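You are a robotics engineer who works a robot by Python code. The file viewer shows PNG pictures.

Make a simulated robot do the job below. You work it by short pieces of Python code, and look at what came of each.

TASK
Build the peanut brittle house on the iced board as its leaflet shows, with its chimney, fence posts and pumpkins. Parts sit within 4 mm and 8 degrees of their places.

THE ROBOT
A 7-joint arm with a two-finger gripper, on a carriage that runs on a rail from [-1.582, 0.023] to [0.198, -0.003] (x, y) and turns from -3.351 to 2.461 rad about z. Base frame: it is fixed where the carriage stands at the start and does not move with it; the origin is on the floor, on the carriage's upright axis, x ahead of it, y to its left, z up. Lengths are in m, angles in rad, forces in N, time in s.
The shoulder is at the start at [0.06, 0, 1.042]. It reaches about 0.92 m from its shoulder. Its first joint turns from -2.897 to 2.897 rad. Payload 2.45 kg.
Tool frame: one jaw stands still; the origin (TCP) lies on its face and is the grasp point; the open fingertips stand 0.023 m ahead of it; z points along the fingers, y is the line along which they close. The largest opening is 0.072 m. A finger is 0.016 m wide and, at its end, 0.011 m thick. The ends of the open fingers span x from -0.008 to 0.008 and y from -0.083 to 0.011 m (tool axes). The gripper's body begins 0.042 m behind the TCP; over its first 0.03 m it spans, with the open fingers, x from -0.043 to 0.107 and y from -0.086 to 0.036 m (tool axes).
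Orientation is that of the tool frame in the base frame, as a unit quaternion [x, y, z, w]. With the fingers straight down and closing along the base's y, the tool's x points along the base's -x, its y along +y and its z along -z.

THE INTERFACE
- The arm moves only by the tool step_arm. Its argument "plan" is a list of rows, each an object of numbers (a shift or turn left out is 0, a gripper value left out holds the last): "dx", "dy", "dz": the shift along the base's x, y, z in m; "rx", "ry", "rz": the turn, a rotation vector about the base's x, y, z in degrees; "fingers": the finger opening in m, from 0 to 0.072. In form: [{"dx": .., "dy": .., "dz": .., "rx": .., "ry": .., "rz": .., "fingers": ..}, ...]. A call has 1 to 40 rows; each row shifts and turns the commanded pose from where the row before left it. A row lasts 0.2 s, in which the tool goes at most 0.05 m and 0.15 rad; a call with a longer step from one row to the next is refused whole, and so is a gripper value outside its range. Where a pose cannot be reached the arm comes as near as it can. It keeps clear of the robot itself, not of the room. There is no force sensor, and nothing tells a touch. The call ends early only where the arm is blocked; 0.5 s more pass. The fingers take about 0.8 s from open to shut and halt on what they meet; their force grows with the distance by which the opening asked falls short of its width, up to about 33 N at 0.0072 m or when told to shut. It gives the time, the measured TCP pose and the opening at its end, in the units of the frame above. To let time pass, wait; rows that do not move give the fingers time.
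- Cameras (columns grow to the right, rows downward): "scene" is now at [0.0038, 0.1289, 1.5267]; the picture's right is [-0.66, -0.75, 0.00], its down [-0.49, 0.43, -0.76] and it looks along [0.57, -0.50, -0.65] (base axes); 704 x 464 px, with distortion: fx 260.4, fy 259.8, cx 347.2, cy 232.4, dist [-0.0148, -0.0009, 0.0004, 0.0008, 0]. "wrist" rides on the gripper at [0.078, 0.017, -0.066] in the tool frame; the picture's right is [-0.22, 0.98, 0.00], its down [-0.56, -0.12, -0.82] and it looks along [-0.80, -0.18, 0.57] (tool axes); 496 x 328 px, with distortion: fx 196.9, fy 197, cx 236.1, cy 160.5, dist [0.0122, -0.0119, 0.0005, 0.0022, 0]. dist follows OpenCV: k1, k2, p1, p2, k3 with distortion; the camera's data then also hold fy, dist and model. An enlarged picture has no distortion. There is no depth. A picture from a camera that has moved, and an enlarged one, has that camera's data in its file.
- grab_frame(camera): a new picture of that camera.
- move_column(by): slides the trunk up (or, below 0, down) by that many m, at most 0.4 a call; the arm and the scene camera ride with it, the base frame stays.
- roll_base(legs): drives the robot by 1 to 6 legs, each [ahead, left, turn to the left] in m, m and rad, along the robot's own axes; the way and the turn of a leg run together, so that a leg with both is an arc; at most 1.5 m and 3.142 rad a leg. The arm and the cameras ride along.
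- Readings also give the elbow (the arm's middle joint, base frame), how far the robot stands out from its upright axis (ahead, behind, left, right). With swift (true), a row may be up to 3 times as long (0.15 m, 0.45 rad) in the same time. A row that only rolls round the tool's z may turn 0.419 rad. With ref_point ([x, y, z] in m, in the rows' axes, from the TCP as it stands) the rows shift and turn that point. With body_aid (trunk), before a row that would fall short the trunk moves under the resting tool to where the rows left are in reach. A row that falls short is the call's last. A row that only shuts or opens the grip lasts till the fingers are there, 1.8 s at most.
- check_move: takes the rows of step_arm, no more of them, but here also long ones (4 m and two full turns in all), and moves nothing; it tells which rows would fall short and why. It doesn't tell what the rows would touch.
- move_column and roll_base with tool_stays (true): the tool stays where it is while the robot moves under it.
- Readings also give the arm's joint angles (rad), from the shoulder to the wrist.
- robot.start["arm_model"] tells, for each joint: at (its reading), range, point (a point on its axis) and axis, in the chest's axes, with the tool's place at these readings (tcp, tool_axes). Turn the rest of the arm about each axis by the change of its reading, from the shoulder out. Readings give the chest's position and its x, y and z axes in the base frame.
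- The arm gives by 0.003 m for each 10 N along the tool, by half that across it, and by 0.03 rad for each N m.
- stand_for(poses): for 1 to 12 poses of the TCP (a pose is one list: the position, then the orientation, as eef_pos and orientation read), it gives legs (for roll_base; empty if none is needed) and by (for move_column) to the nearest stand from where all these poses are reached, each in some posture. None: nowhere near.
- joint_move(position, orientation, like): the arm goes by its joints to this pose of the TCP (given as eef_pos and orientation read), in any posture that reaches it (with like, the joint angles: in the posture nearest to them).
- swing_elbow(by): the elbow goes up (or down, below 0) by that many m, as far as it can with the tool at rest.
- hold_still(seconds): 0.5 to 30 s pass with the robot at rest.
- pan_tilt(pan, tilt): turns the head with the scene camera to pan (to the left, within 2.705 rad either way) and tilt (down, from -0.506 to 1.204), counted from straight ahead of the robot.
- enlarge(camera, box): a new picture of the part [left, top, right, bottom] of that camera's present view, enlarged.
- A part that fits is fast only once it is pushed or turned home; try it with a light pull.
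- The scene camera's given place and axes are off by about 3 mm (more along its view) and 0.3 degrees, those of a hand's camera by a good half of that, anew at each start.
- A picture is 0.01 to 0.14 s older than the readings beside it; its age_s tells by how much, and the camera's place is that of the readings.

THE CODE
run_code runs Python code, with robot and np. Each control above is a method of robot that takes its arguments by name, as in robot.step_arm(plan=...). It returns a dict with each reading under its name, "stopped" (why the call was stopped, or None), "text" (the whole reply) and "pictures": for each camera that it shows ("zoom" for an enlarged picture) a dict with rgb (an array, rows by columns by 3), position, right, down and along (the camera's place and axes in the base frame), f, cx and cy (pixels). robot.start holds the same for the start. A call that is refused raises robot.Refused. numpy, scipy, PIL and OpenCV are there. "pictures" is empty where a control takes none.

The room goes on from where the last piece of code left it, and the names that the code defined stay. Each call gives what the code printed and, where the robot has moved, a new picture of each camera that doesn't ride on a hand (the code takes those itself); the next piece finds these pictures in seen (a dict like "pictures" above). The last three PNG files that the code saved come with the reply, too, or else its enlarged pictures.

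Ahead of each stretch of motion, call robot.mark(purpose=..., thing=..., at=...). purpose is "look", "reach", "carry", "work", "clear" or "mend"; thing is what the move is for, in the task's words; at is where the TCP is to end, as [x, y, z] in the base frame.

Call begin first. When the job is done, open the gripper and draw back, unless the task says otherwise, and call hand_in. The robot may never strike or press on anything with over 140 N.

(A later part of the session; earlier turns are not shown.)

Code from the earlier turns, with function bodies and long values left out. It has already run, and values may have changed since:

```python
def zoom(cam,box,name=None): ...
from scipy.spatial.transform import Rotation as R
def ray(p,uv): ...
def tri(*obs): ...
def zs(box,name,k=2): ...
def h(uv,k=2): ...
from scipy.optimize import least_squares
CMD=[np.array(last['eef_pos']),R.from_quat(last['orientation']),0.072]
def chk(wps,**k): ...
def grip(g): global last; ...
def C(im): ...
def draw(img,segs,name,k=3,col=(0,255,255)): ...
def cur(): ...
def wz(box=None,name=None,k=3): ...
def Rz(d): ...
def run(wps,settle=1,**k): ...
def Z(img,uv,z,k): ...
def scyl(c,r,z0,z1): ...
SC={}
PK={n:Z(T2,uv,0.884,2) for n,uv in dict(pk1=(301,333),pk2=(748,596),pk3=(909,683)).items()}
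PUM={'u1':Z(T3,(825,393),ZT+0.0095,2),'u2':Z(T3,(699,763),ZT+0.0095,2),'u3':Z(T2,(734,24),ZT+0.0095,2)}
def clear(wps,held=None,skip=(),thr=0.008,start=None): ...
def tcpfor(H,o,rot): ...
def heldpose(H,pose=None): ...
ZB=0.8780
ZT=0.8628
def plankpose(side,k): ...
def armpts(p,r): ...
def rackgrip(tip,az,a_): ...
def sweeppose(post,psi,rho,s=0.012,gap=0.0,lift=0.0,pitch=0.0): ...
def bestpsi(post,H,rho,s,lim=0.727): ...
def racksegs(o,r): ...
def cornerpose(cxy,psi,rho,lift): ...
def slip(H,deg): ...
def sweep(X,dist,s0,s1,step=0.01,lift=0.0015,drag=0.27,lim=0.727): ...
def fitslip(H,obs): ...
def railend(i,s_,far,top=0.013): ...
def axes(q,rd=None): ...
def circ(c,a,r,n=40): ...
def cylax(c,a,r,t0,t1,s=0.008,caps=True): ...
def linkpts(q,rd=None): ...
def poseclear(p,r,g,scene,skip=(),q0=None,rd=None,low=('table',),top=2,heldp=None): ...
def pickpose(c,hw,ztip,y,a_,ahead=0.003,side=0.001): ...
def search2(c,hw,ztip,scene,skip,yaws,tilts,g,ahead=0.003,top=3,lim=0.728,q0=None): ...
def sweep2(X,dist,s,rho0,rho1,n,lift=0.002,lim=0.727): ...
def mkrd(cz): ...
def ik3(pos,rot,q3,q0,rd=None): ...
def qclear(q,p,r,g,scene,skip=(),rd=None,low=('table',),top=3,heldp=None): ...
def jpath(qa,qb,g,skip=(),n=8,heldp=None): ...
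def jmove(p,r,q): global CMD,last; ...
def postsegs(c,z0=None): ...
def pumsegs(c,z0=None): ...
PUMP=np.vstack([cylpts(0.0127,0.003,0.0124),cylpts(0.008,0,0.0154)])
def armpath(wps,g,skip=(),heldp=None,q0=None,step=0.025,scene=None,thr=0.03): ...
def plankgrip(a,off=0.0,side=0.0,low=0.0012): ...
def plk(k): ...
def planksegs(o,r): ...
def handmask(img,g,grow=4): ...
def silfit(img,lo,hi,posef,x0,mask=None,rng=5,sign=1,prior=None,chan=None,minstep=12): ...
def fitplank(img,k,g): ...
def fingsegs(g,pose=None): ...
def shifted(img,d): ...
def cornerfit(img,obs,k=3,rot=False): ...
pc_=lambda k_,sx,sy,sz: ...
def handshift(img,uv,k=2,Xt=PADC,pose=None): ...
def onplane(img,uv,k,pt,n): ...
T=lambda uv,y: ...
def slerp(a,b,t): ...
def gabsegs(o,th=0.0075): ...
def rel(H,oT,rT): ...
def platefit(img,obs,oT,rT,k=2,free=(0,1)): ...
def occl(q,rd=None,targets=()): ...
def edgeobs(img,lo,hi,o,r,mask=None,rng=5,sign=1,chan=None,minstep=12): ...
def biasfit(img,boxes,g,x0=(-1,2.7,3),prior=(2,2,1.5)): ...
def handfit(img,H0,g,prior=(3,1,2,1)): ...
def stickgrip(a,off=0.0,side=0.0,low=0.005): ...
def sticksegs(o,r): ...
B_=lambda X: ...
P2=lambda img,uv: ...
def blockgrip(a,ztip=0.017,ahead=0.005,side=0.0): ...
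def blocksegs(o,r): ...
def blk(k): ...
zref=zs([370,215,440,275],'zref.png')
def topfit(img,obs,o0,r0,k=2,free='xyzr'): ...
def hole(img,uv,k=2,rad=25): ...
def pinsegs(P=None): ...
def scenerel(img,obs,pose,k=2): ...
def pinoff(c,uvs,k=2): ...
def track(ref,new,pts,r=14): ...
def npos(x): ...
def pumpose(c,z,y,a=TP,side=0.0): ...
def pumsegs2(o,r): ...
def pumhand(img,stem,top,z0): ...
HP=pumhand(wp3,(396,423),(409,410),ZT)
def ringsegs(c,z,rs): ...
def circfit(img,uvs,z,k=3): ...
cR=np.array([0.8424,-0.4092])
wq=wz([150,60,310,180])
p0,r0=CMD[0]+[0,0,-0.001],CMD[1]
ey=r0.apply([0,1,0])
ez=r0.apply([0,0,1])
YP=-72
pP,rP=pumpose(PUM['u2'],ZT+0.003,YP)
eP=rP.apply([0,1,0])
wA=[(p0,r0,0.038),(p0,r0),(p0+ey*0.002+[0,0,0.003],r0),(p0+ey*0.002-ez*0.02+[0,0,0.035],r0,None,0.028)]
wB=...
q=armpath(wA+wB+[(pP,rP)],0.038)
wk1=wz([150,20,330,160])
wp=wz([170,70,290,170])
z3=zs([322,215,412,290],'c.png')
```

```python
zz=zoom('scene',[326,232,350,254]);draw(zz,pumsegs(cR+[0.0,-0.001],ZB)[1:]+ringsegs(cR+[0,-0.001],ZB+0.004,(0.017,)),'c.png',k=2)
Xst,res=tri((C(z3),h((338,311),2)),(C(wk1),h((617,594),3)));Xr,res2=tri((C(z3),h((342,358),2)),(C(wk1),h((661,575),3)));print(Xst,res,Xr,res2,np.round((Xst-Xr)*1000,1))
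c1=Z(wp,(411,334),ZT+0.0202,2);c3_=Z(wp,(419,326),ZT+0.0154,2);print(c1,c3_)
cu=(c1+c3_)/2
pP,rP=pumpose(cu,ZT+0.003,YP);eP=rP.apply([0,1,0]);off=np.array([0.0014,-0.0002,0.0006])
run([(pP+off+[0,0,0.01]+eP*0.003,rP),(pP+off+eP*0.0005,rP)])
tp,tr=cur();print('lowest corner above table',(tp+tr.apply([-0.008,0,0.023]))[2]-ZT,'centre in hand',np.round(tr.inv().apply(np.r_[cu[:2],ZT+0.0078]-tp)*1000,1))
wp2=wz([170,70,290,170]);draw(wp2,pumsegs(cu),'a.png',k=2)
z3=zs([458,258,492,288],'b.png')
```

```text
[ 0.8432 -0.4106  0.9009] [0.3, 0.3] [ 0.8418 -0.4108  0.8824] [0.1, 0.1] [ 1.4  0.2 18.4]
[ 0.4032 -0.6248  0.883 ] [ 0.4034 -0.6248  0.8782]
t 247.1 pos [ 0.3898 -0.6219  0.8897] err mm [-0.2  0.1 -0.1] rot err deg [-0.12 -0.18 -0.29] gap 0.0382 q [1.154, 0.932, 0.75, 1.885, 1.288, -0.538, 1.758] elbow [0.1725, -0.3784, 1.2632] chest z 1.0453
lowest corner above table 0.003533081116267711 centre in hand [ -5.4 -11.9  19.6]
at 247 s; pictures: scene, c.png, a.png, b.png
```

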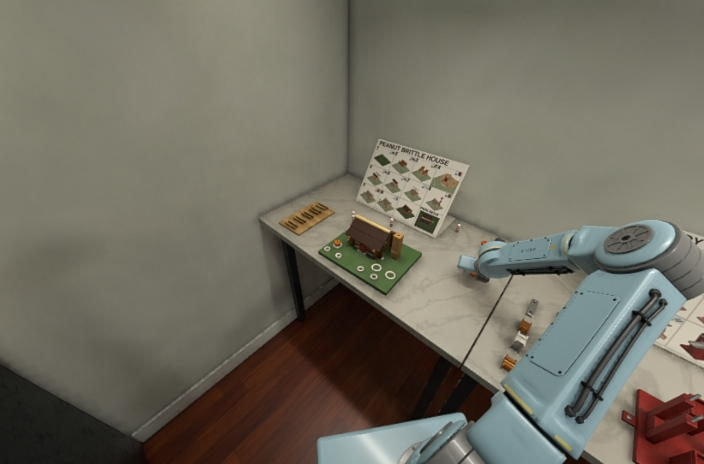

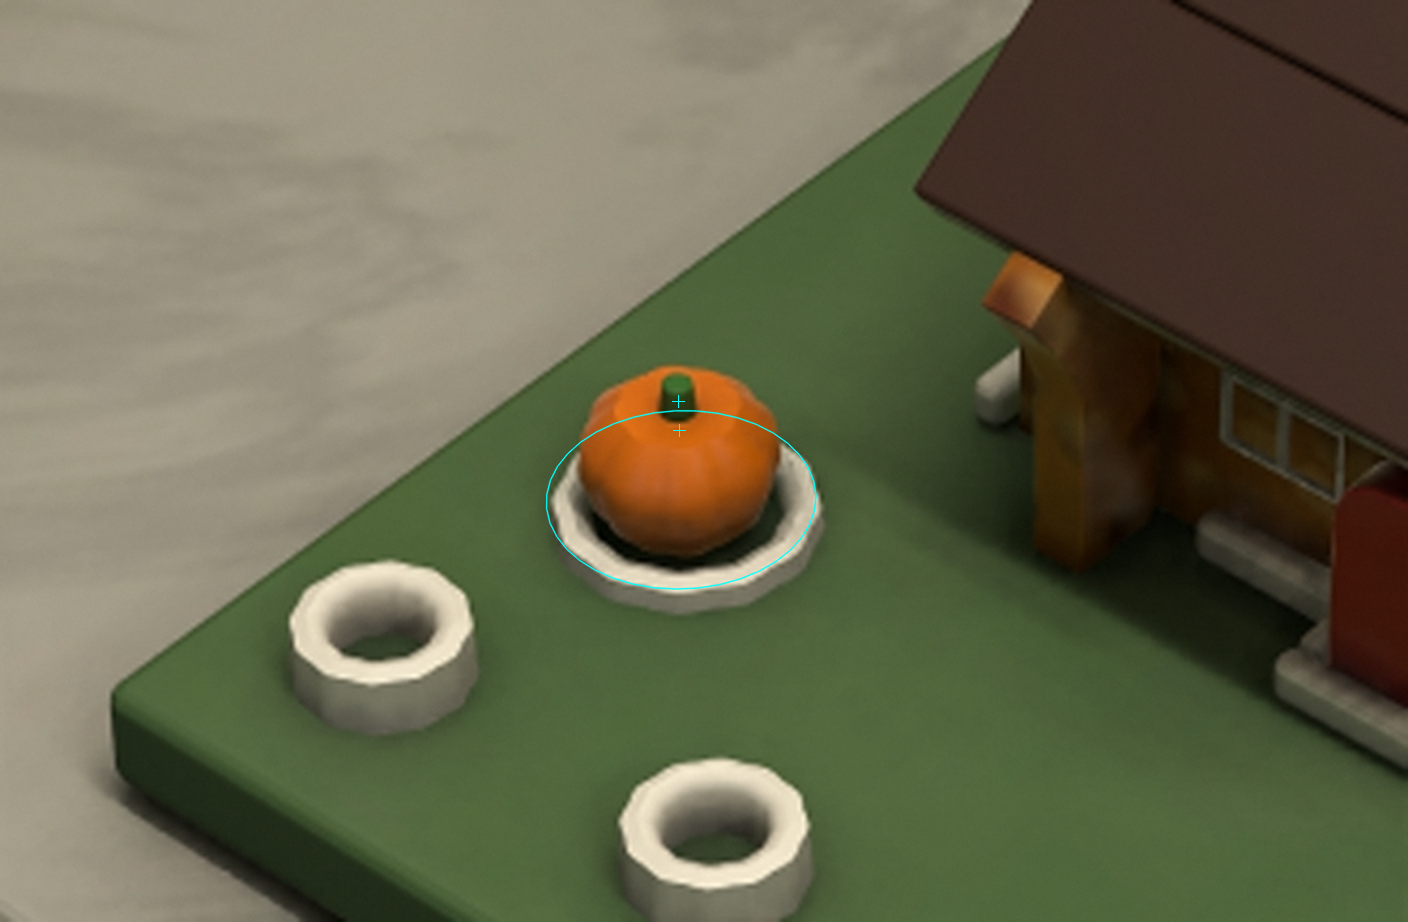

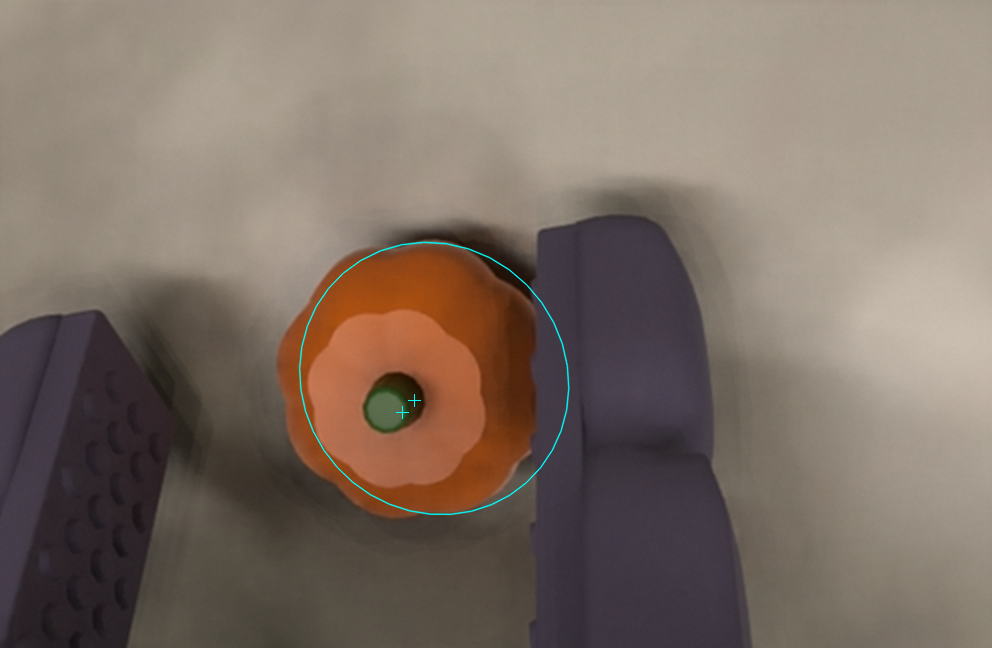

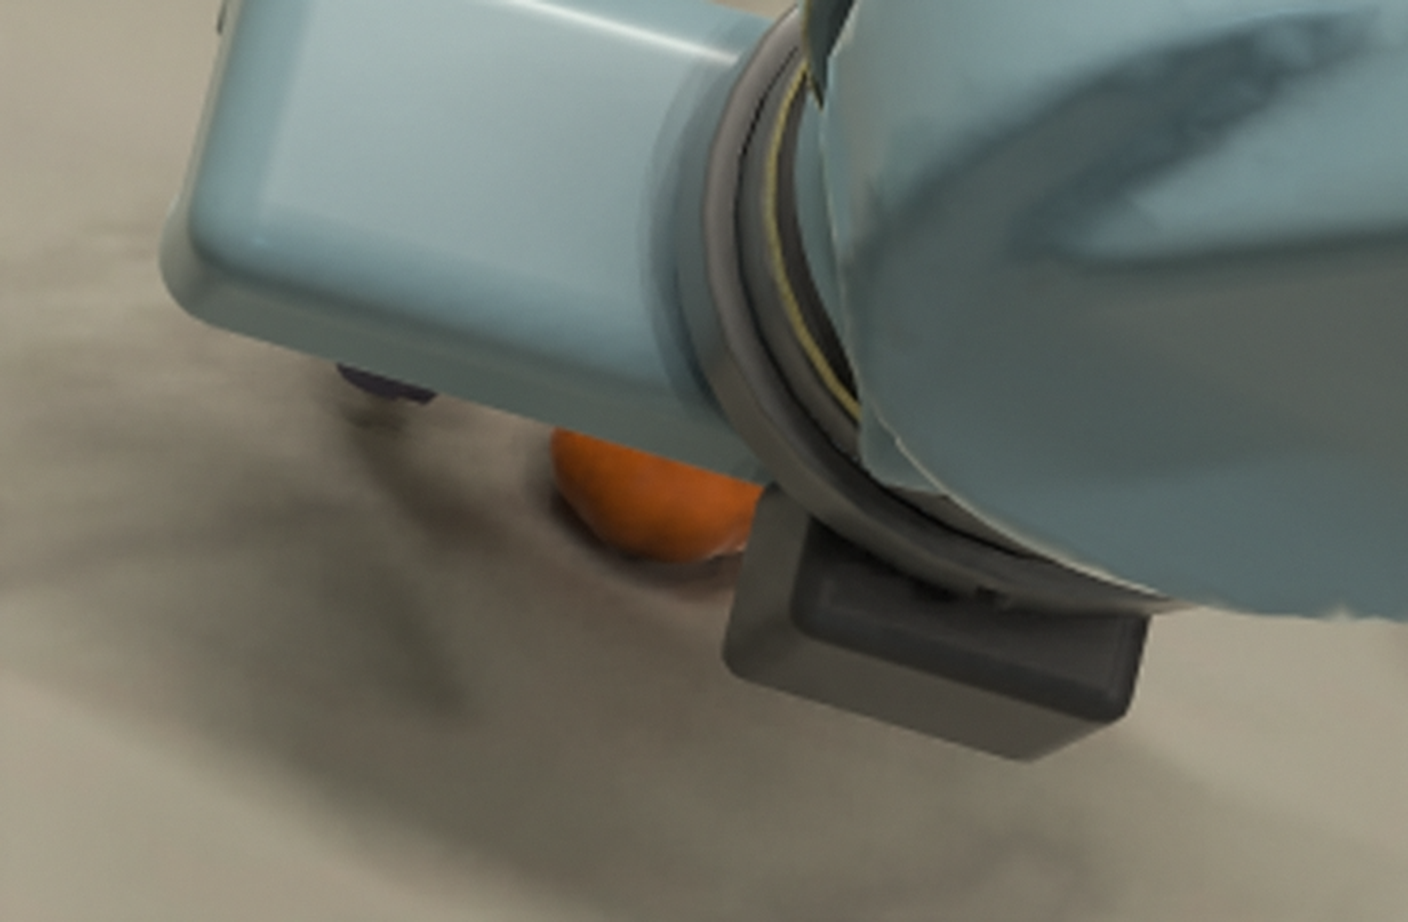

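```python
o,d=ray(C(zref),h((1046,402),2));t=((np.array([0.5993,-0.6557])-o[:2])@d[:2])/(d[:2]@d[:2]);print('stem top above table',(o+t*d)[2]-ZT)
run([(CMD[0]+[0,0,-0.0005]-eP*0.0003,CMD[1],0.021)],settle=4)
wp3=wz([170,70,290,170]);draw(wp3,[],'a.png',k=2)
```

```text
stem top above table 0.0187091530394643
t 248.6 pos [ 0.3901 -0.6214  0.8895] err mm [-0.2  0.4  0.2] rot err deg [-0.11 -0.16 -0.25] gap 0.0239 q [1.154, 0.932, 0.75, 1.887, 1.286, -0.538, 1.759] elbow [0.1725, -0.3784, 1.2632] chest z 1.0453
at 249 s; pictures: scene, a.png
```

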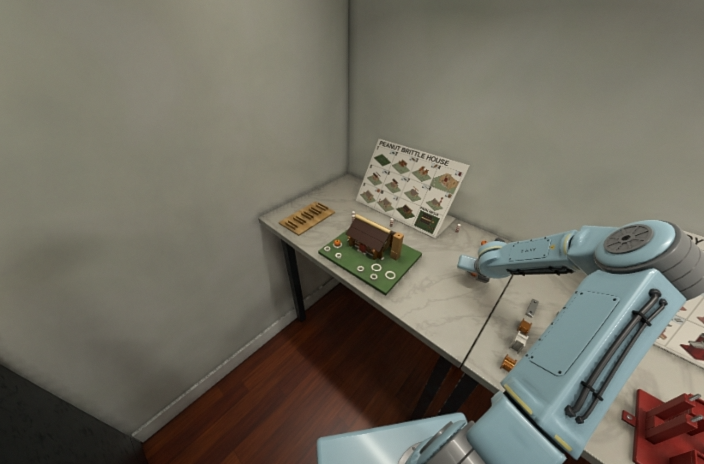

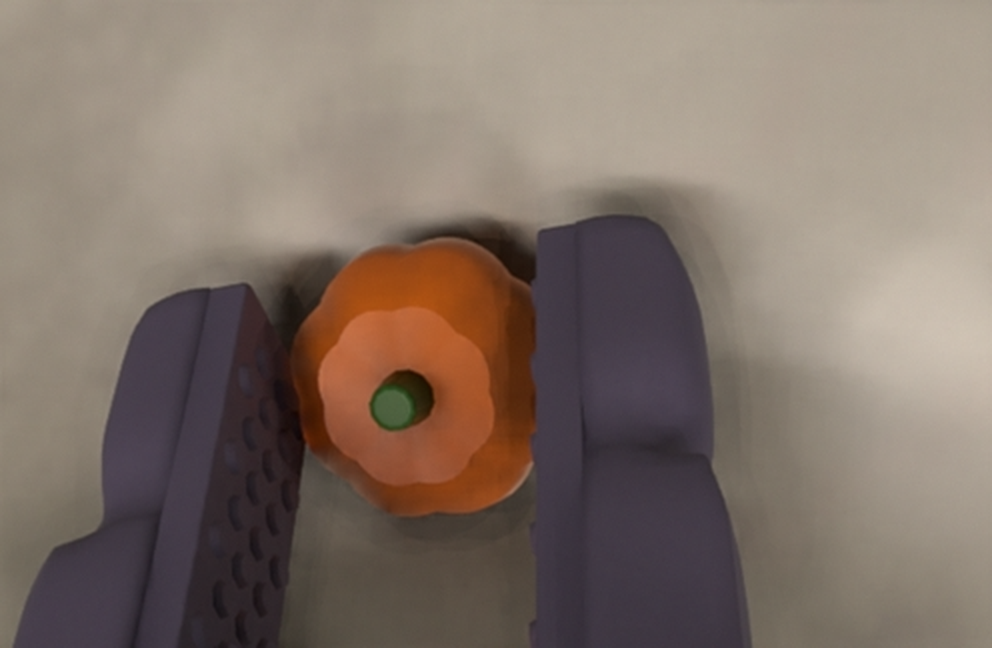

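```python
HP=pumhand(wp3,(393,407),(406,395),ZT);print(np.round(HP[0]*1000,1))
del SC['u2']
rot2=Rz(-88-YP)
pQ,rQ=tcpfor(HP,np.r_[PK['pk2'][:2]+[0.001,0.005],ZB+0.024],rot2);p0,r0=CMD[0].copy(),CMD[1]
wC=[(p0+[0.004,0.008,0.036],r0),(np.array([0.47,-0.50,0.965]),slerp(r0,rQ,0.4),None,0.048),(np.array([0.57,-0.40,0.965]),slerp(r0,rQ,0.85),None,0.048),(pQ+[-0.008,0.012,0.025],rQ),(pQ,rQ,None,0.02)]
hp=HP[1].apply(PUMP)+HP[0]
clear(wC,held=(hp,0.025),skip=('table',),thr=0.025);armpath(wC,0.025);chk(wC)
clear([tcpfor(HP,np.r_[PK['pk2'][:2],ZB+0.001],rot2)+(0.038,)],start=(pQ,rQ,0.038),skip=('board','pk2'),thr=0.025)
```

```text
stem vs top mm [0. 0.]
[ -9.3 -12.4  26.2]
clearance [(('mov', 'gn'), (0.0143, '73/73')), (('held', 'pk2'), (0.018, '73/73')), (('mov', 'fl'), (0.021, '72/73')), (('fix', 'pk2'), (0.0213, '73/73')), (('mov', 'pk2'), (0.0213, '73/73')), (('held', 'fl'), (0.0227, '72/73')), (('held', 'f4'), (0.023, '73/73')), (('held', 'board'), (0.0233, '73/73')), (('held', 'gn'), (0.0246, '73/73'))]
arm [] end q [ 0.39  0.81  0.74  1.94  1.86 -1.14  2.54] ik err 0.0
11 rows; max wrist dist 0.4898 every row is in reach
clearance [(('fix', 'pk3'), (0.013, '4/4')), (('mov', 'gn'), (0.0159, '4/4')), (('mov', 'rails_f'), (0.0184, '4/4')), (('fix', 'f4'), (0.0186, '4/4')), (('mov', 'f3'), (0.0188, '4/4')), (('fix', 'table'), (0.0195, '4/4')), (('mov', 'table'), (0.0196, '4/4')), (('mov', 'fl'), (0.024, '1/4'))]
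at 249 s; pictures: scene
```

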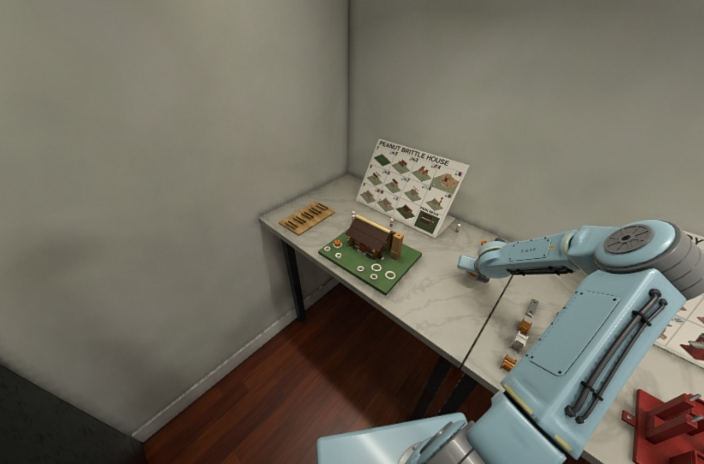

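```python
robot.mark(purpose='carry',thing='pumpkin',at=[float(v) for v in tcpfor(HP,np.r_[PK['pk2'][:2],ZB],rot2)[0]])
run(wC)
wq=wz([150,50,340,190]);draw(wq,pumsegs2(*heldpose(HP))[1:]+ringsegs(PK['pk2'],ZB+0.004,(0.017,))+ringsegs(PK['pk3'],ZB+0.004,(0.017,)),'a.png',k=3)
w2=wz(None,'b.png')
```

```text
t 251.3 pos [ 0.6495 -0.4006  0.9288] err mm [ 0.1 -0.4  0.1] rot err deg [ 0.09 -0.04 -0.14] gap 0.0239 q [0.387, 0.813, 0.737, 1.941, 1.861, -1.14, 2.539] elbow [0.411, -0.3069, 1.3063] chest z 1.0449
at 251 s; pictures: scene, a.png, b.png
```

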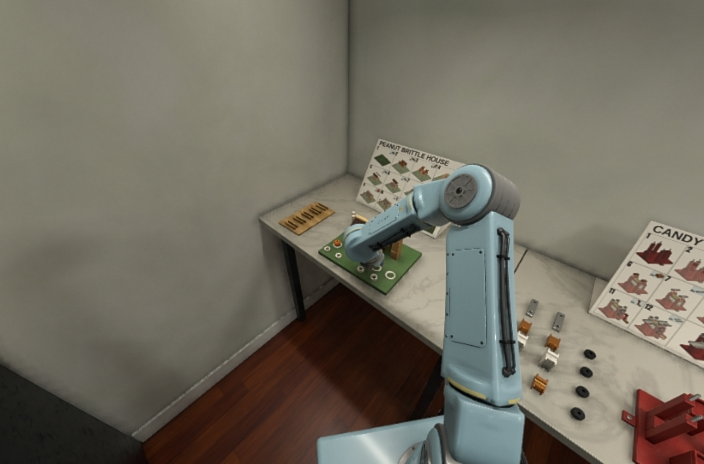

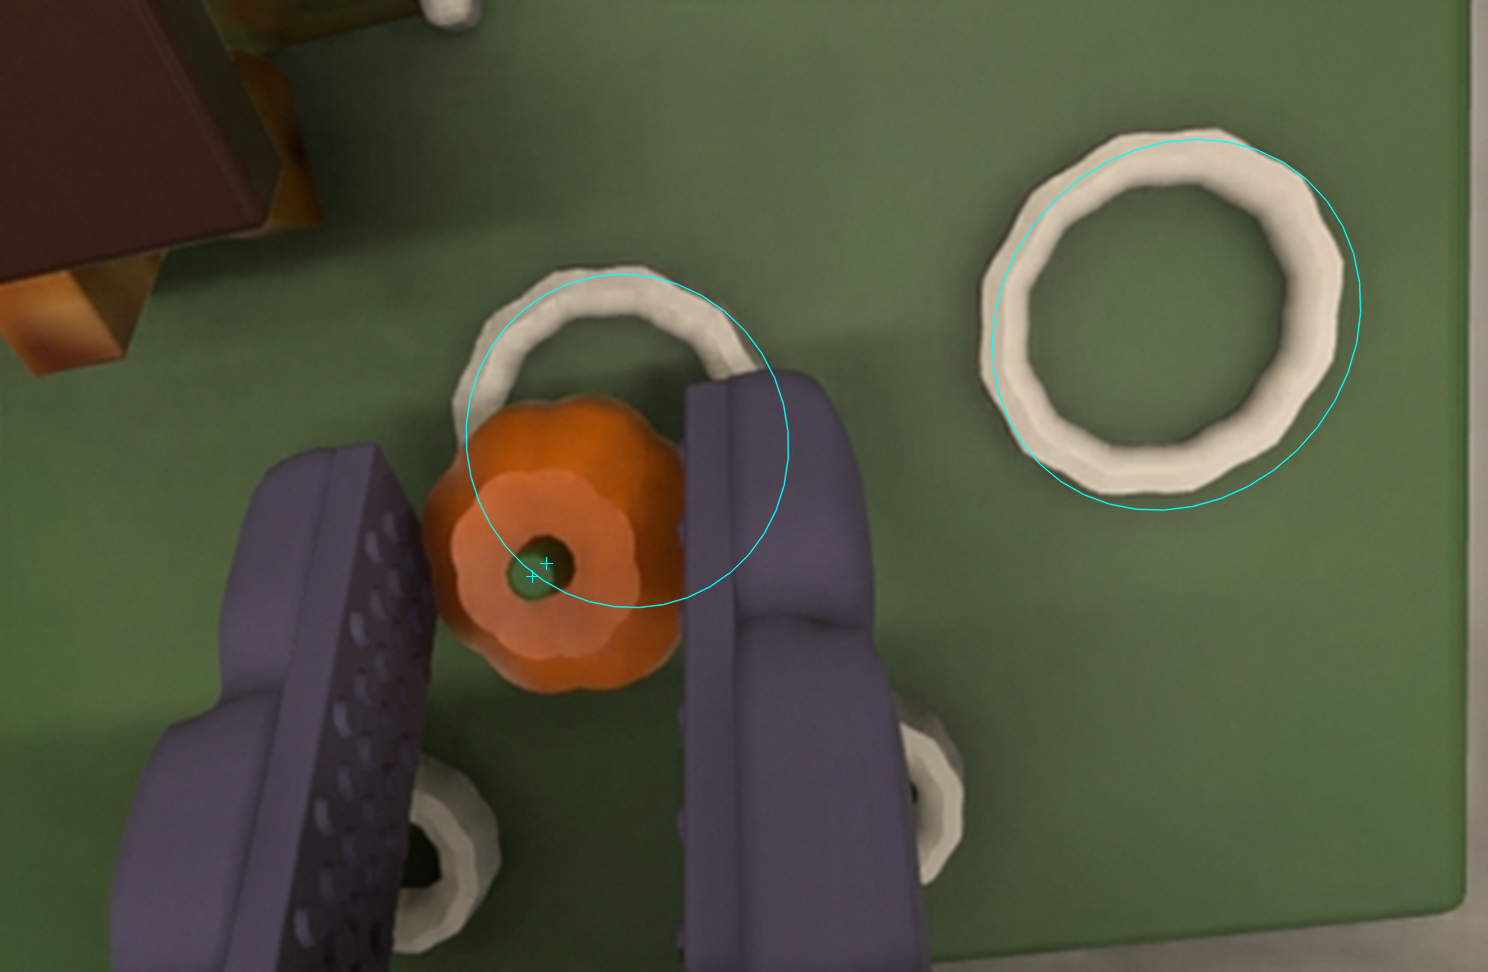

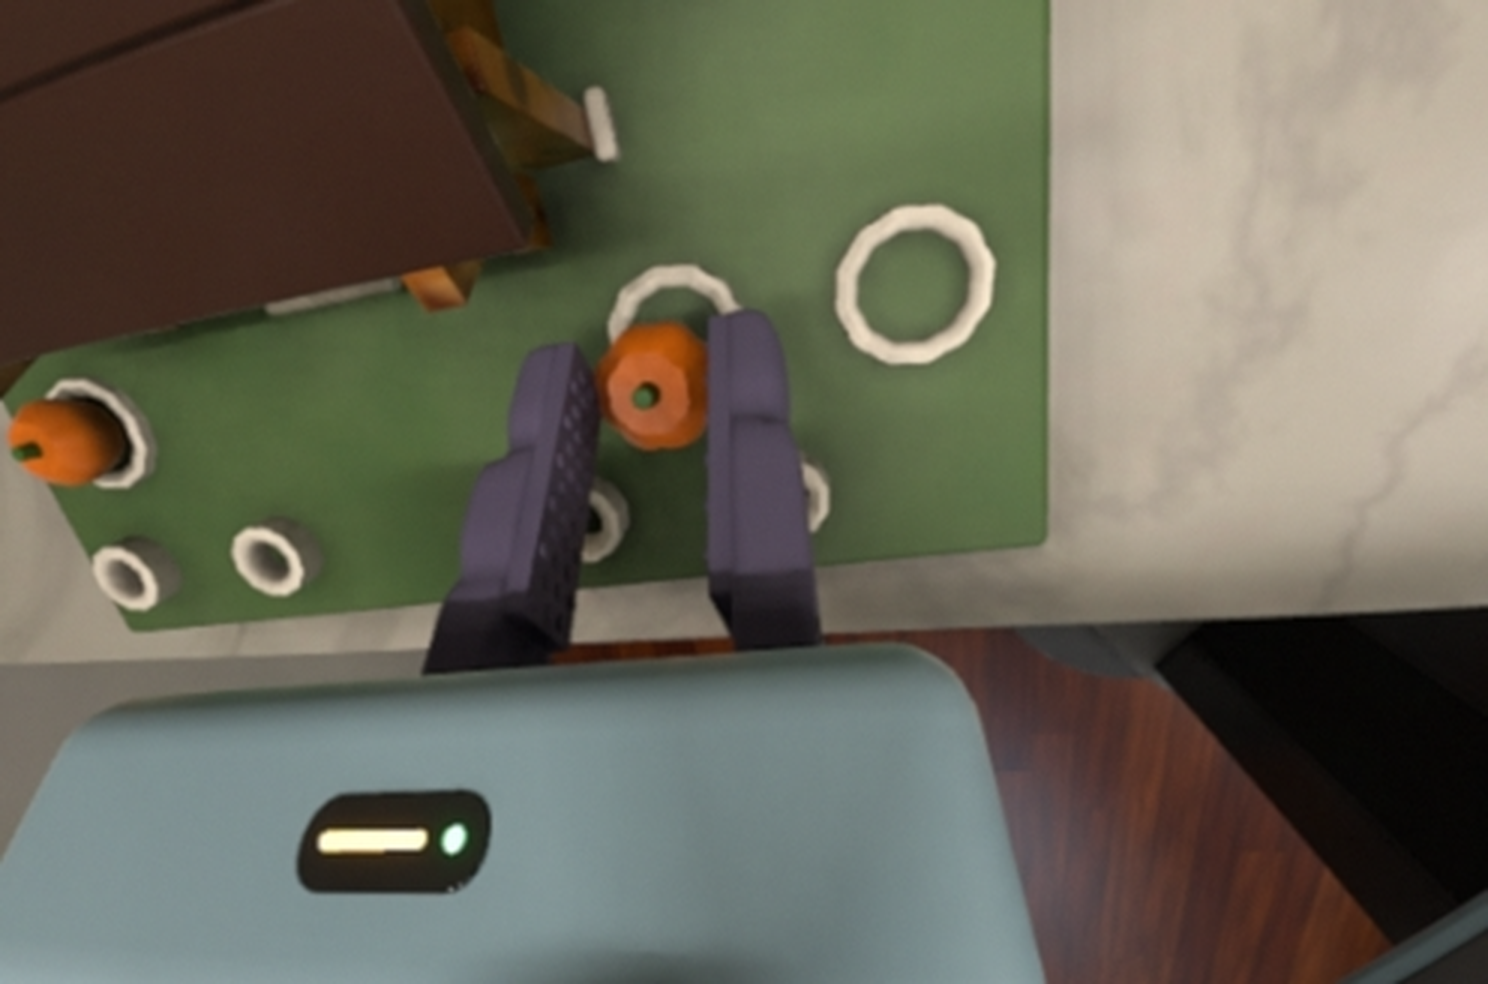

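```python
c3r=circfit(wq,[(981,285),(1032,194),(1118,136),(1218,129),(1302,178),(1343,265),(1335,360),(1280,445),(1195,490),(1098,492),(1022,452),(982,375)],ZB+0.004)
Xs_=np.array([Z(wq,uv,ZB+0.004,3)[:2] for uv in [(453,402),(484,324),(556,271),(644,267),(720,305),(758,368)]])
s=least_squares(lambda x:np.linalg.norm(Xs_-x,axis=1)-c3r[2],PK['pk2'][:2]);cR2=s.x;print(cR2,np.round(s.fun*1000,2),np.linalg.norm(cR2-c3r[:2]))
p1,r1=tcpfor(HP,np.r_[cR2,ZB+0.0015],rot2)
run([(p1+[0,0,0.008],r1,None,0.01),(p1,r1,None,0.004)])
rel(HP,np.r_[cR2,ZB],R.identity())
wq=wz([150,60,310,180]);draw(wq,pumsegs2(*heldpose(HP))[1:]+ringsegs(cR2,ZB+0.004,(c3r[2],)),'a.png',k=2)
```

```text
circle [ 0.6076 -0.4169  0.0171] res mm [ 0.13 -0.01  0.04 -0.   -0.12 -0.11  0.11  0.26 -0.12 -0.2   0.1  -0.08]
[ 0.6624 -0.4135] [-0.09 -0.02 -0.   -0.03  0.24 -0.27] 0.05490608221492553
t 252.4 pos [ 0.6503 -0.4065  0.9075] err mm [ 0.6 -0.1  1.3] rot err deg [-0.07 -0.23 -0.18] gap 0.0239 q [0.372, 0.855, 0.705, 1.929, 1.806, -1.124, 2.574] elbow [0.4199, -0.3125, 1.2885] chest z 1.045
off (len,up,normal) mm [ 0.7 -0.2  2.9] deg [ -0.04  -0.23 -16.18]
at 252 s; pictures: scene, a.png
```

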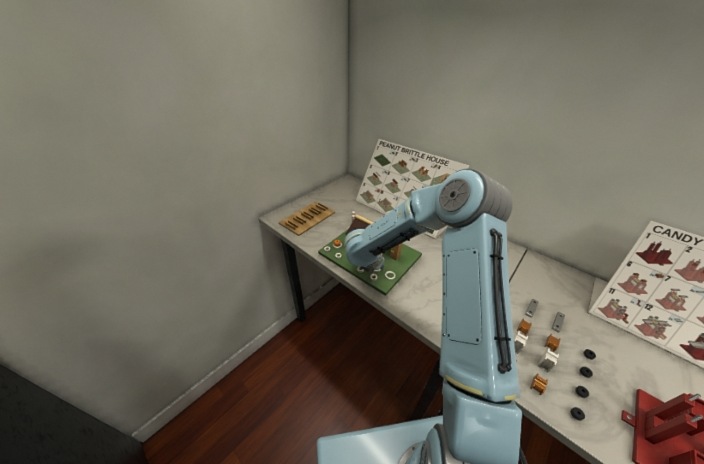

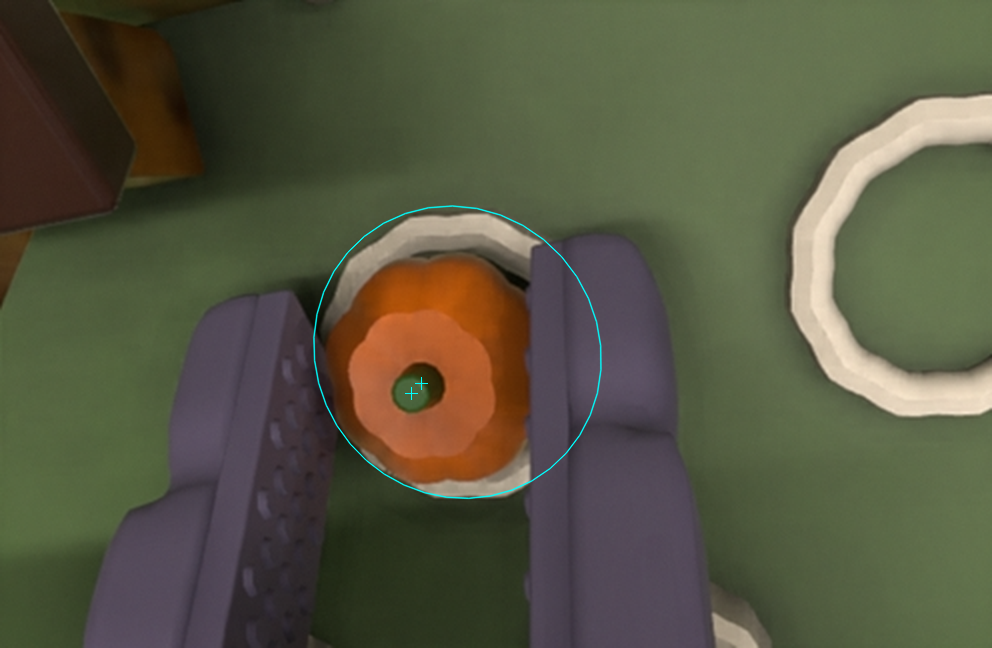

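```python
SC['U2']=scyl(np.r_[cR2,0],0.0127,ZB,ZB+0.023)
p0,r0=CMD[0]+[0,0,0.001],CMD[1];ey=r0.apply([0,1,0]);ez=r0.apply([0,0,1])
YP=-48
pP,rP=pumpose(PUM['u1'],ZT+0.003,YP);eP=rP.apply([0,1,0])
wA=[(p0,r0,0.037),(p0,r0),(p0+ey*0.0025+[0,0,0.003],r0),(p0+ey*0.004-ez*0.02+[0,0,0.025],r0,None,0.022)]
wB=[(np.array([0.57,-0.40,0.975]),slerp(r0,rP,0.1),None,0.048),(np.array([0.49,-0.52,0.975]),slerp(r0,rP,0.4),None,0.048),(np.array([0.42,-0.76,0.95]),slerp(r0,rP,0.95),None,0.048),(pP+[0,0,0.03]+eP*0.005,rP)]
clear(wA+wB+[(pP,rP)],thr=0.022,skip=('table','board'));q=armpath(wA+wB+[(pP,rP)],0.038);print(axes(q)[0][3]);chk(wA+wB)
for y in (-20,-10,0,10,20):
    p,r=pumpose(c3r,ZB+0.006,y);print(y,poseclear(p,r,0.038,SC,skip=('board','pk3'),q0=q,top=3)[:2])
```

```text
clearance [(('fix', 'u1'), (-0.0005, '107/107')), (('fix', 'pk2'), (-0.0002, '2/107')), (('fix', 'U2'), (-0.0002, '2/107')), (('mov', 'pk2'), (0.006, '3/107')), (('mov', 'u1'), (0.0087, '103/107')), (('mov', 'U2'), (0.0089, '5/107')), (('fix', 'pk3'), (0.0121, '3/107')), (('mov', 'gn'), (0.0127, '7/107')), (('mov', 'rails_f'), (0.0178, '2/107')), (('mov', 'fl'), (0.0191, '8/107')), (('fix', 'f4'), (0.0206, '2/107')), (('mov', 'f3'), (0.0207, '1/107'))]
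arm [] end q [ 1.08  1.45  1.24  0.87  2.22 -0.93  0.08] ik err 0.0
[ 0.1931 -0.4451  1.081 ]
19 rows; max wrist dist 0.6986 every row is in reach
-20 ([(0.0071, 'mov', 'f4'), (0.0206, 'mov', 'pk2'), (0.0254, 'mov', 'U2')], array([ 1.119 ,  1.3835,  1.4495,  2.1038,  1.5192, -1.0562,  1.0947]))
-10 ([(0.0086, 'mov', 'f4'), (0.0249, 'mov', 'pk2'), (0.0279, 'cam', 'c3')], array([ 1.1267,  1.3445,  1.4091,  2.0552,  1.631 , -0.899 ,  0.7724]))
0 ([(0.0116, 'mov', 'f4'), (0.0277, 'cam', 'c3'), (0.0281, 'fix', 'pk2')], array([ 1.1194,  1.3014,  1.3594,  1.997 ,  1.8191, -0.7776,  0.4044]))
10 ([(0.0165, 'mov', 'f4'), (0.0256, 'fix', 'pk2'), (0.0293, 'cam', 'c3')], array([ 1.1172,  1.3415,  1.3864,  1.9312,  2.0259, -0.8307,  0.0773]))
20 ([(0.0222, 'mov', 'f4'), (0.0234, 'fix', 'pk2'), (0.0277, 'fix', 'U2')], array([ 1.1078,  1.4108,  1.4444,  1.8596,  2.1873, -0.9707, -0.1616]))
at 252 s; pictures: scene
```

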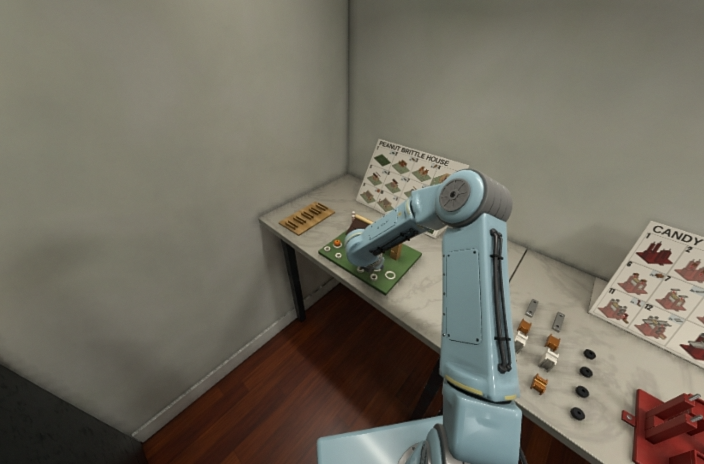

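```python
YP=-60
pP,rP=pumpose(PUM['u1'],ZT+0.003,YP);eP=rP.apply([0,1,0])
wB=[(np.array([0.57,-0.40,0.975]),slerp(r0,rP,0.1),None,0.048),(np.array([0.49,-0.52,0.975]),slerp(r0,rP,0.4),None,0.048),(np.array([0.42,-0.76,0.95]),slerp(r0,rP,0.95),None,0.048),(pP+[0,0,0.03]+eP*0.005,rP)]
q=armpath(wA+wB+[(pP,rP)],0.038);print(axes(q)[0][3])
for y in (-60,-50,-40,-30,0):
    p,r=pumpose(c3r,ZB+0.006,y);print(y,poseclear(p,r,0.035,SC,skip=('board','pk3'),q0=q,top=3)[:2])
robot.mark(purpose='clear',thing='pumpkin',at=[float(v) for v in wA[-1][0]])
run(wA,settle=0)
wk2=wz([150,20,330,160]);draw(wk2,pumsegs(cR2,ZB+0.002)[1:]+ringsegs(cR2,ZB+0.004,(0.017,)),'a.png',k=3)
robot.mark(purpose='reach',thing='pumpkin',at=[float(v) for v in pP])
run(wB)
wp=wz([170,70,290,170]);draw(wp,pumsegs(PUM['u1']),'b.png',k=2)
z3=zs([322,215,412,290],'c.png')
```

```text
arm [] end q [ 1.07  1.38  1.1   0.97  2.1  -0.82  0.43] ik err 0.0
[ 0.1964 -0.4425  1.1058]
-60 ([(0.0074, 'mov', 'U2'), (0.0075, 'mov', 'pk2'), (0.0118, 'mov', 'f4')], array([ 0.9074,  1.1325,  1.2376,  2.1709,  1.4622, -1.3176,  2.1858]))
-50 ([(0.0098, 'mov', 'pk2'), (0.0099, 'mov', 'f4'), (0.011, 'mov', 'U2')], array([ 0.9824,  1.2118,  1.3132,  2.1753,  1.4188, -1.2734,  1.9468]))
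-40 ([(0.0098, 'mov', 'f4'), (0.0124, 'mov', 'pk2'), (0.0154, 'mov', 'U2')], array([ 1.0395,  1.2681,  1.3608,  2.1652,  1.4047, -1.1888,  1.6853]))
-30 ([(0.0097, 'mov', 'f4'), (0.0165, 'mov', 'pk2'), (0.0207, 'mov', 'U2')], array([ 1.08  ,  1.2953,  1.3799,  2.141 ,  1.4254, -1.0707,  1.4063]))
0 ([(0.0131, 'mov', 'f4'), (0.0277, 'cam', 'c3'), (0.0281, 'fix', 'pk2')], array([ 1.1093,  1.26  ,  1.3192,  1.997 ,  1.8297, -0.7171,  0.3825]))
t 253.9 pos [ 0.6466 -0.3958  0.9487] err mm [ 1.3 -0.9  0.2] rot err deg [-0.09 -0.28 -0.17] gap 0.0374 q [0.391, 0.764, 0.745, 1.953, 1.901, -1.131, 2.513] elbow [0.4027, -0.2973, 1.3224] chest z 1.0465
t 257.3 pos [ 0.4137 -0.8044  0.919 ] err mm [-0.3  1.1 -0.2] rot err deg [ 0.26 -0.06 -0.09] gap 0.0374 q [1.075, 1.342, 1.115, 0.953, 2.155, -0.874, 0.414] elbow [0.1952, -0.438, 1.1237] chest z 1.0477
at 257 s; pictures: scene, a.png, b.png, c.png
```

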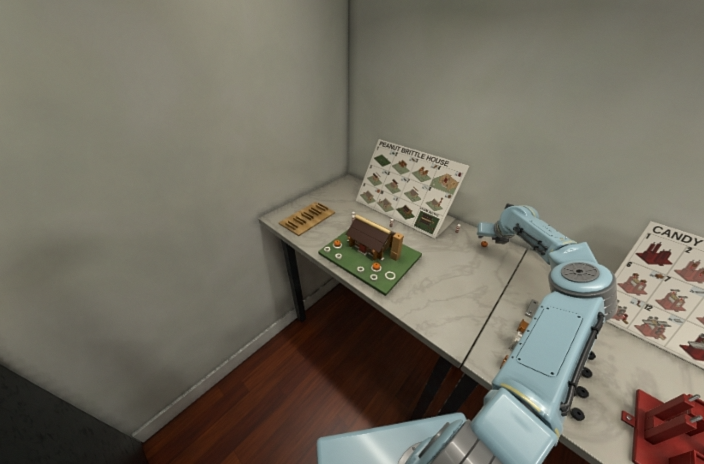

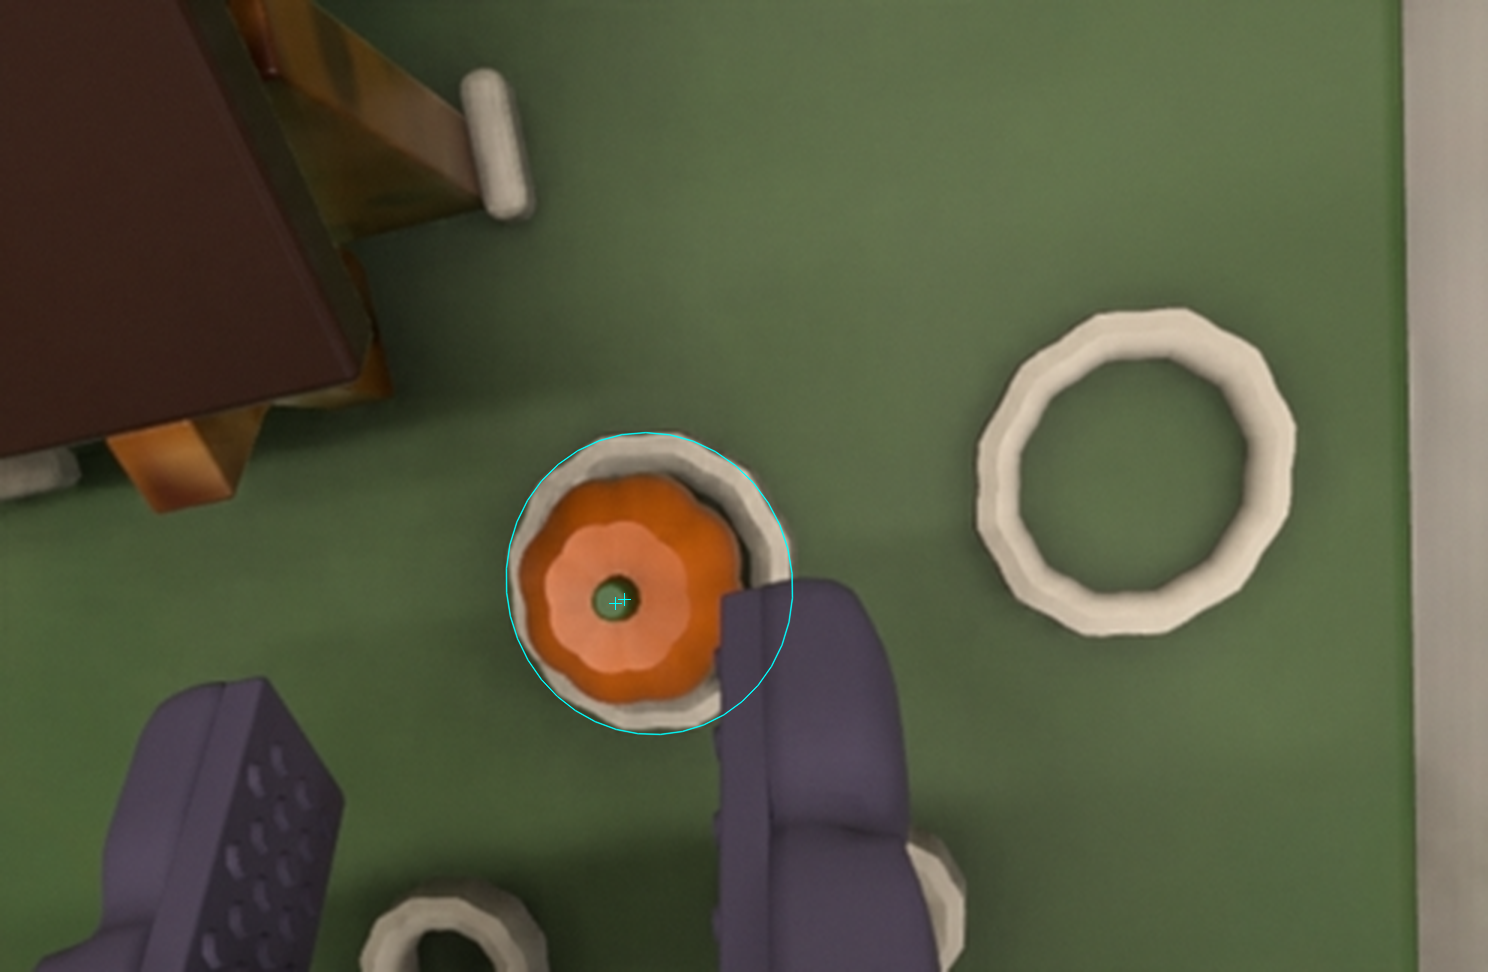

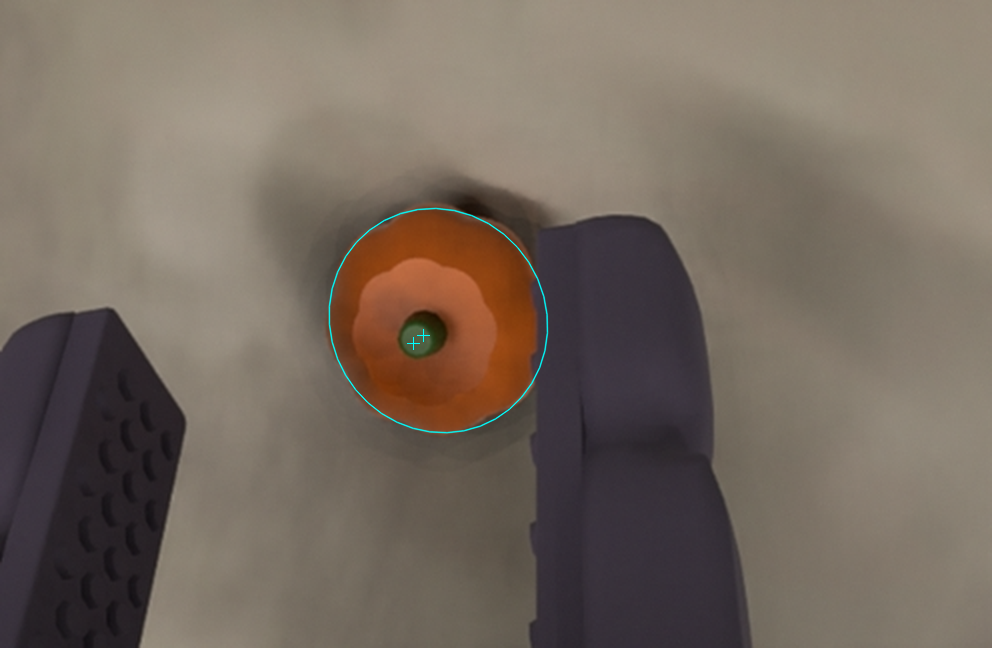

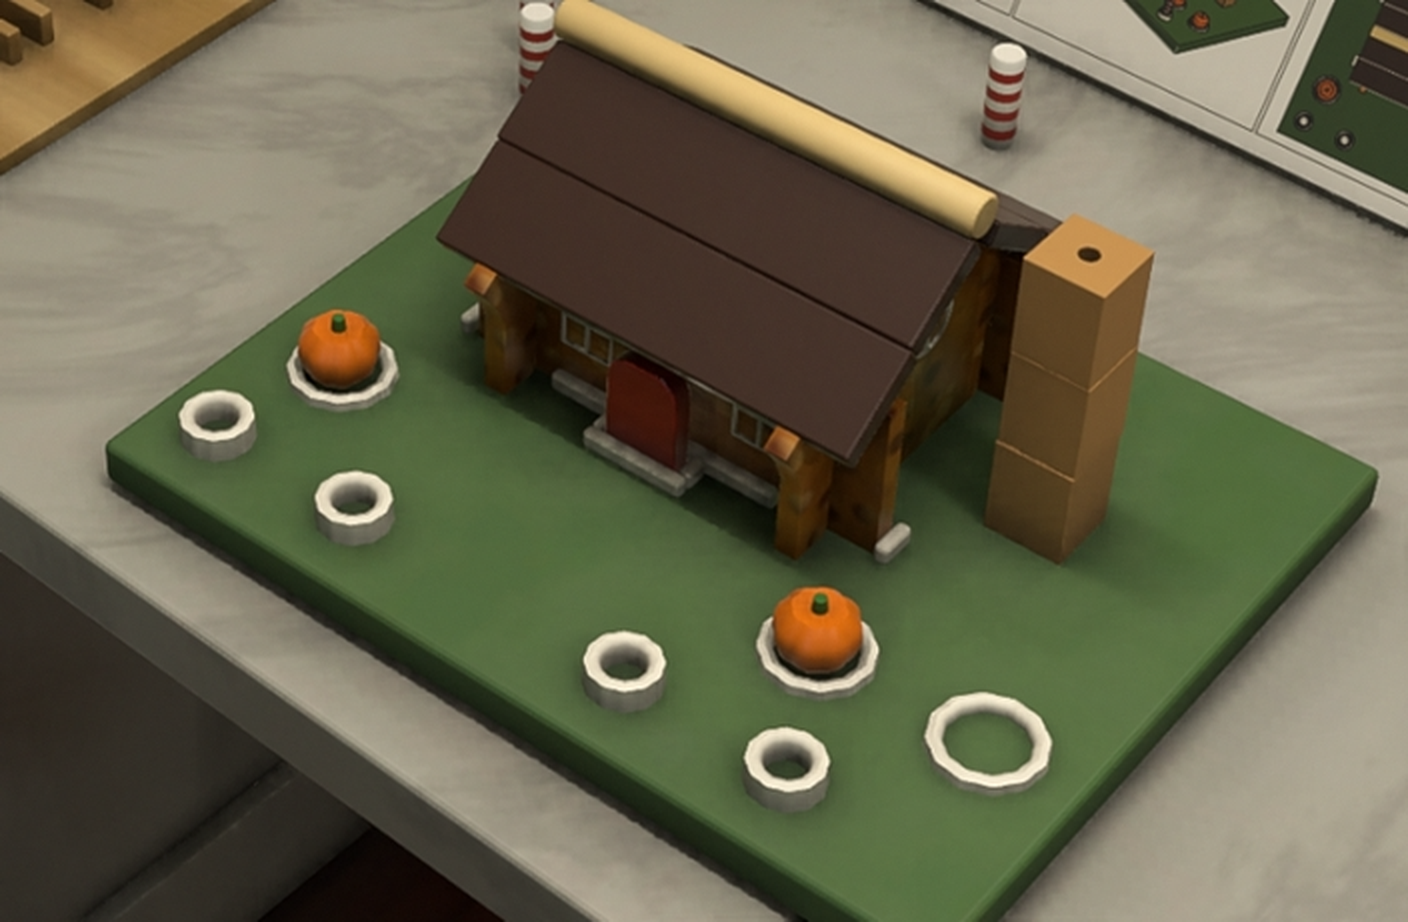

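```python
c1=Z(wp,(416,340),ZT+0.0202,2);c3_=Z(wp,(425,332),ZT+0.0154,2);print(c1,c3_)
cu=(c1+c3_)/2
pP,rP=pumpose(cu,ZT+0.003,YP);eP=rP.apply([0,1,0]);off=np.array([0.0003,-0.0005,0.0])
run([(pP+off+[0,0,0.01]+eP*0.003,rP),(pP+off+eP*0.0003,rP)])
tp,tr=cur();zc=(tp+tr.apply([-0.008,0,0.023]))[2]-ZT;ch=tr.inv().apply(np.r_[cu[:2],ZT+0.0078]-tp);print('lowest corner above table',zc,'centre in hand',np.round(ch*1000,1))
if 0.001<zc<0.004 and ch[0]>-0.0063 and -0.015<ch[1]<-0.011: grip(0.021)
wp3=wz([170,70,290,170]);draw(wp3,[],'a.png',k=2)
```

```text
[ 0.4327 -0.8035  0.883 ] [ 0.4328 -0.8035  0.8782]
t 258.2 pos [ 0.4186 -0.8038  0.8888] err mm [ 0.3  0.2 -0.5] rot err deg [ 0.25  0.   -0.09] gap 0.0374 q [1.063, 1.379, 1.087, 0.955, 2.117, -0.822, 0.421] elbow [0.1996, -0.4392, 1.109] chest z 1.0477
lowest corner above table 0.0025159693049648935 centre in hand [ -4.8 -12.4  18.8]
gap 0.0239 err mm [ 0.4  0.3 -0.4] rot err deg [ 0.25  0.   -0.08] None
at 259 s; pictures: scene, a.png
```

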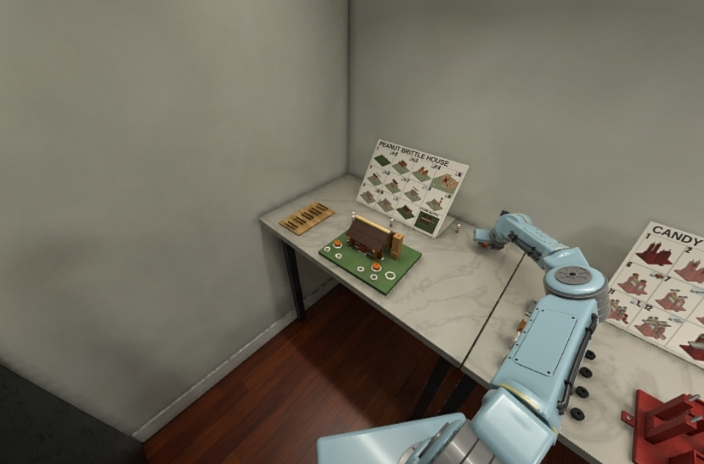

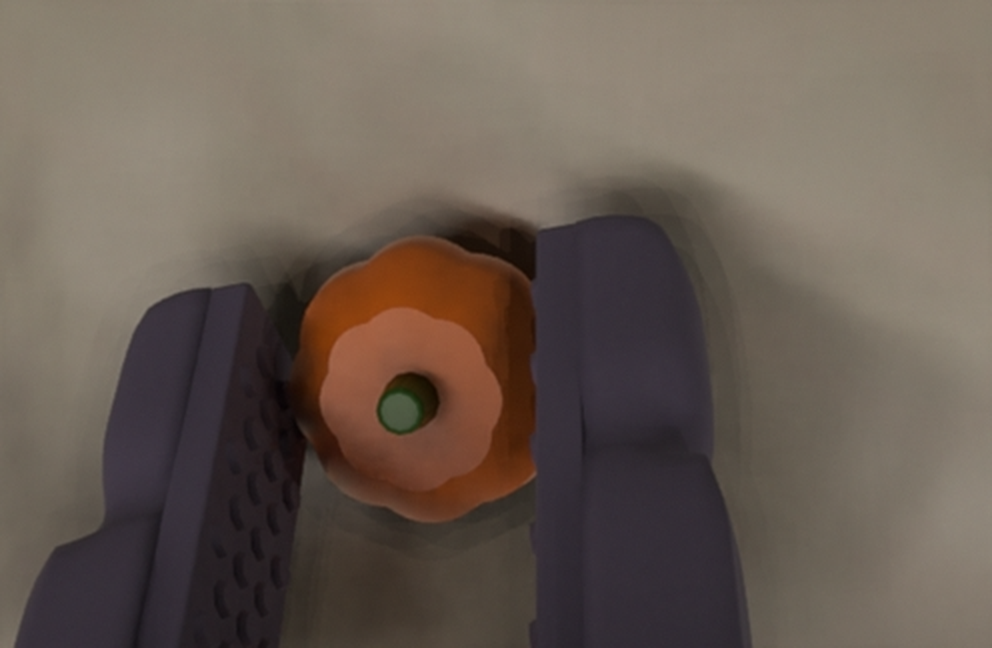

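```python
HP=pumhand(wp3,(399,411),(412,399),ZT);print(np.round(HP[0]*1000,1))
del SC['u1']
rot3=Rz(-38-YP);cR3=c3r[:2].copy()
pQ,rQ=tcpfor(HP,np.r_[cR3+[-0.004,0.003],ZB+0.024],rot3);p0,r0=CMD[0].copy(),CMD[1]
wC=[(p0+[0.003,0.012,0.036],r0),(np.array([0.46,-0.68,0.955]),slerp(r0,rQ,0.3),None,0.048),(np.array([0.55,-0.46,0.955]),slerp(r0,rQ,0.9),None,0.048),(pQ,rQ,None,0.03)]
hp=HP[1].apply(PUMP)+HP[0]
clear(wC,held=(hp,0.025),skip=('table',),thr=0.025);q=armpath(wC,0.025);print(axes(q)[0][3])
robot.mark(purpose='carry',thing='pumpkin',at=[float(v) for v in tcpfor(HP,np.r_[cR3,ZB],rot3)[0]])
run(wC)
wq=wz([150,50,310,170]);draw(wq,pumsegs2(*heldpose(HP))[1:]+ringsegs(cR3,ZB+0.004,(0.017,)),'a.png',k=3)
w3=wz(None,'b.png')
```

```text
stem vs top mm [ 0. -0.]
[ -9.  -11.8  25.5]
clearance [(('held', 'pk3'), (0.018, '79/79')), (('fix', 'pk3'), (0.0205, '79/79')), (('mov', 'pk3'), (0.0206, '79/79')), (('held', 'board'), (0.0233, '79/79')), (('mov', 'f4'), (0.0248, '79/79'))]
arm [] end q [ 0.95  0.94  1.1   2.17  1.3  -0.76  1.72] ik err 0.0
[ 0.2488 -0.3824  1.2724]
t 262.1 pos [ 0.5895 -0.4187  0.9291] err mm [-1.1  0.2  1.1] rot err deg [ 0.03 -0.07 -0.04] gap 0.0239 q [0.946, 0.915, 1.082, 2.173, 1.302, -0.724, 1.721] elbow [0.2519, -0.3793, 1.2809] chest z 1.0452
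at 262 s; pictures: scene, a.png, b.png
```

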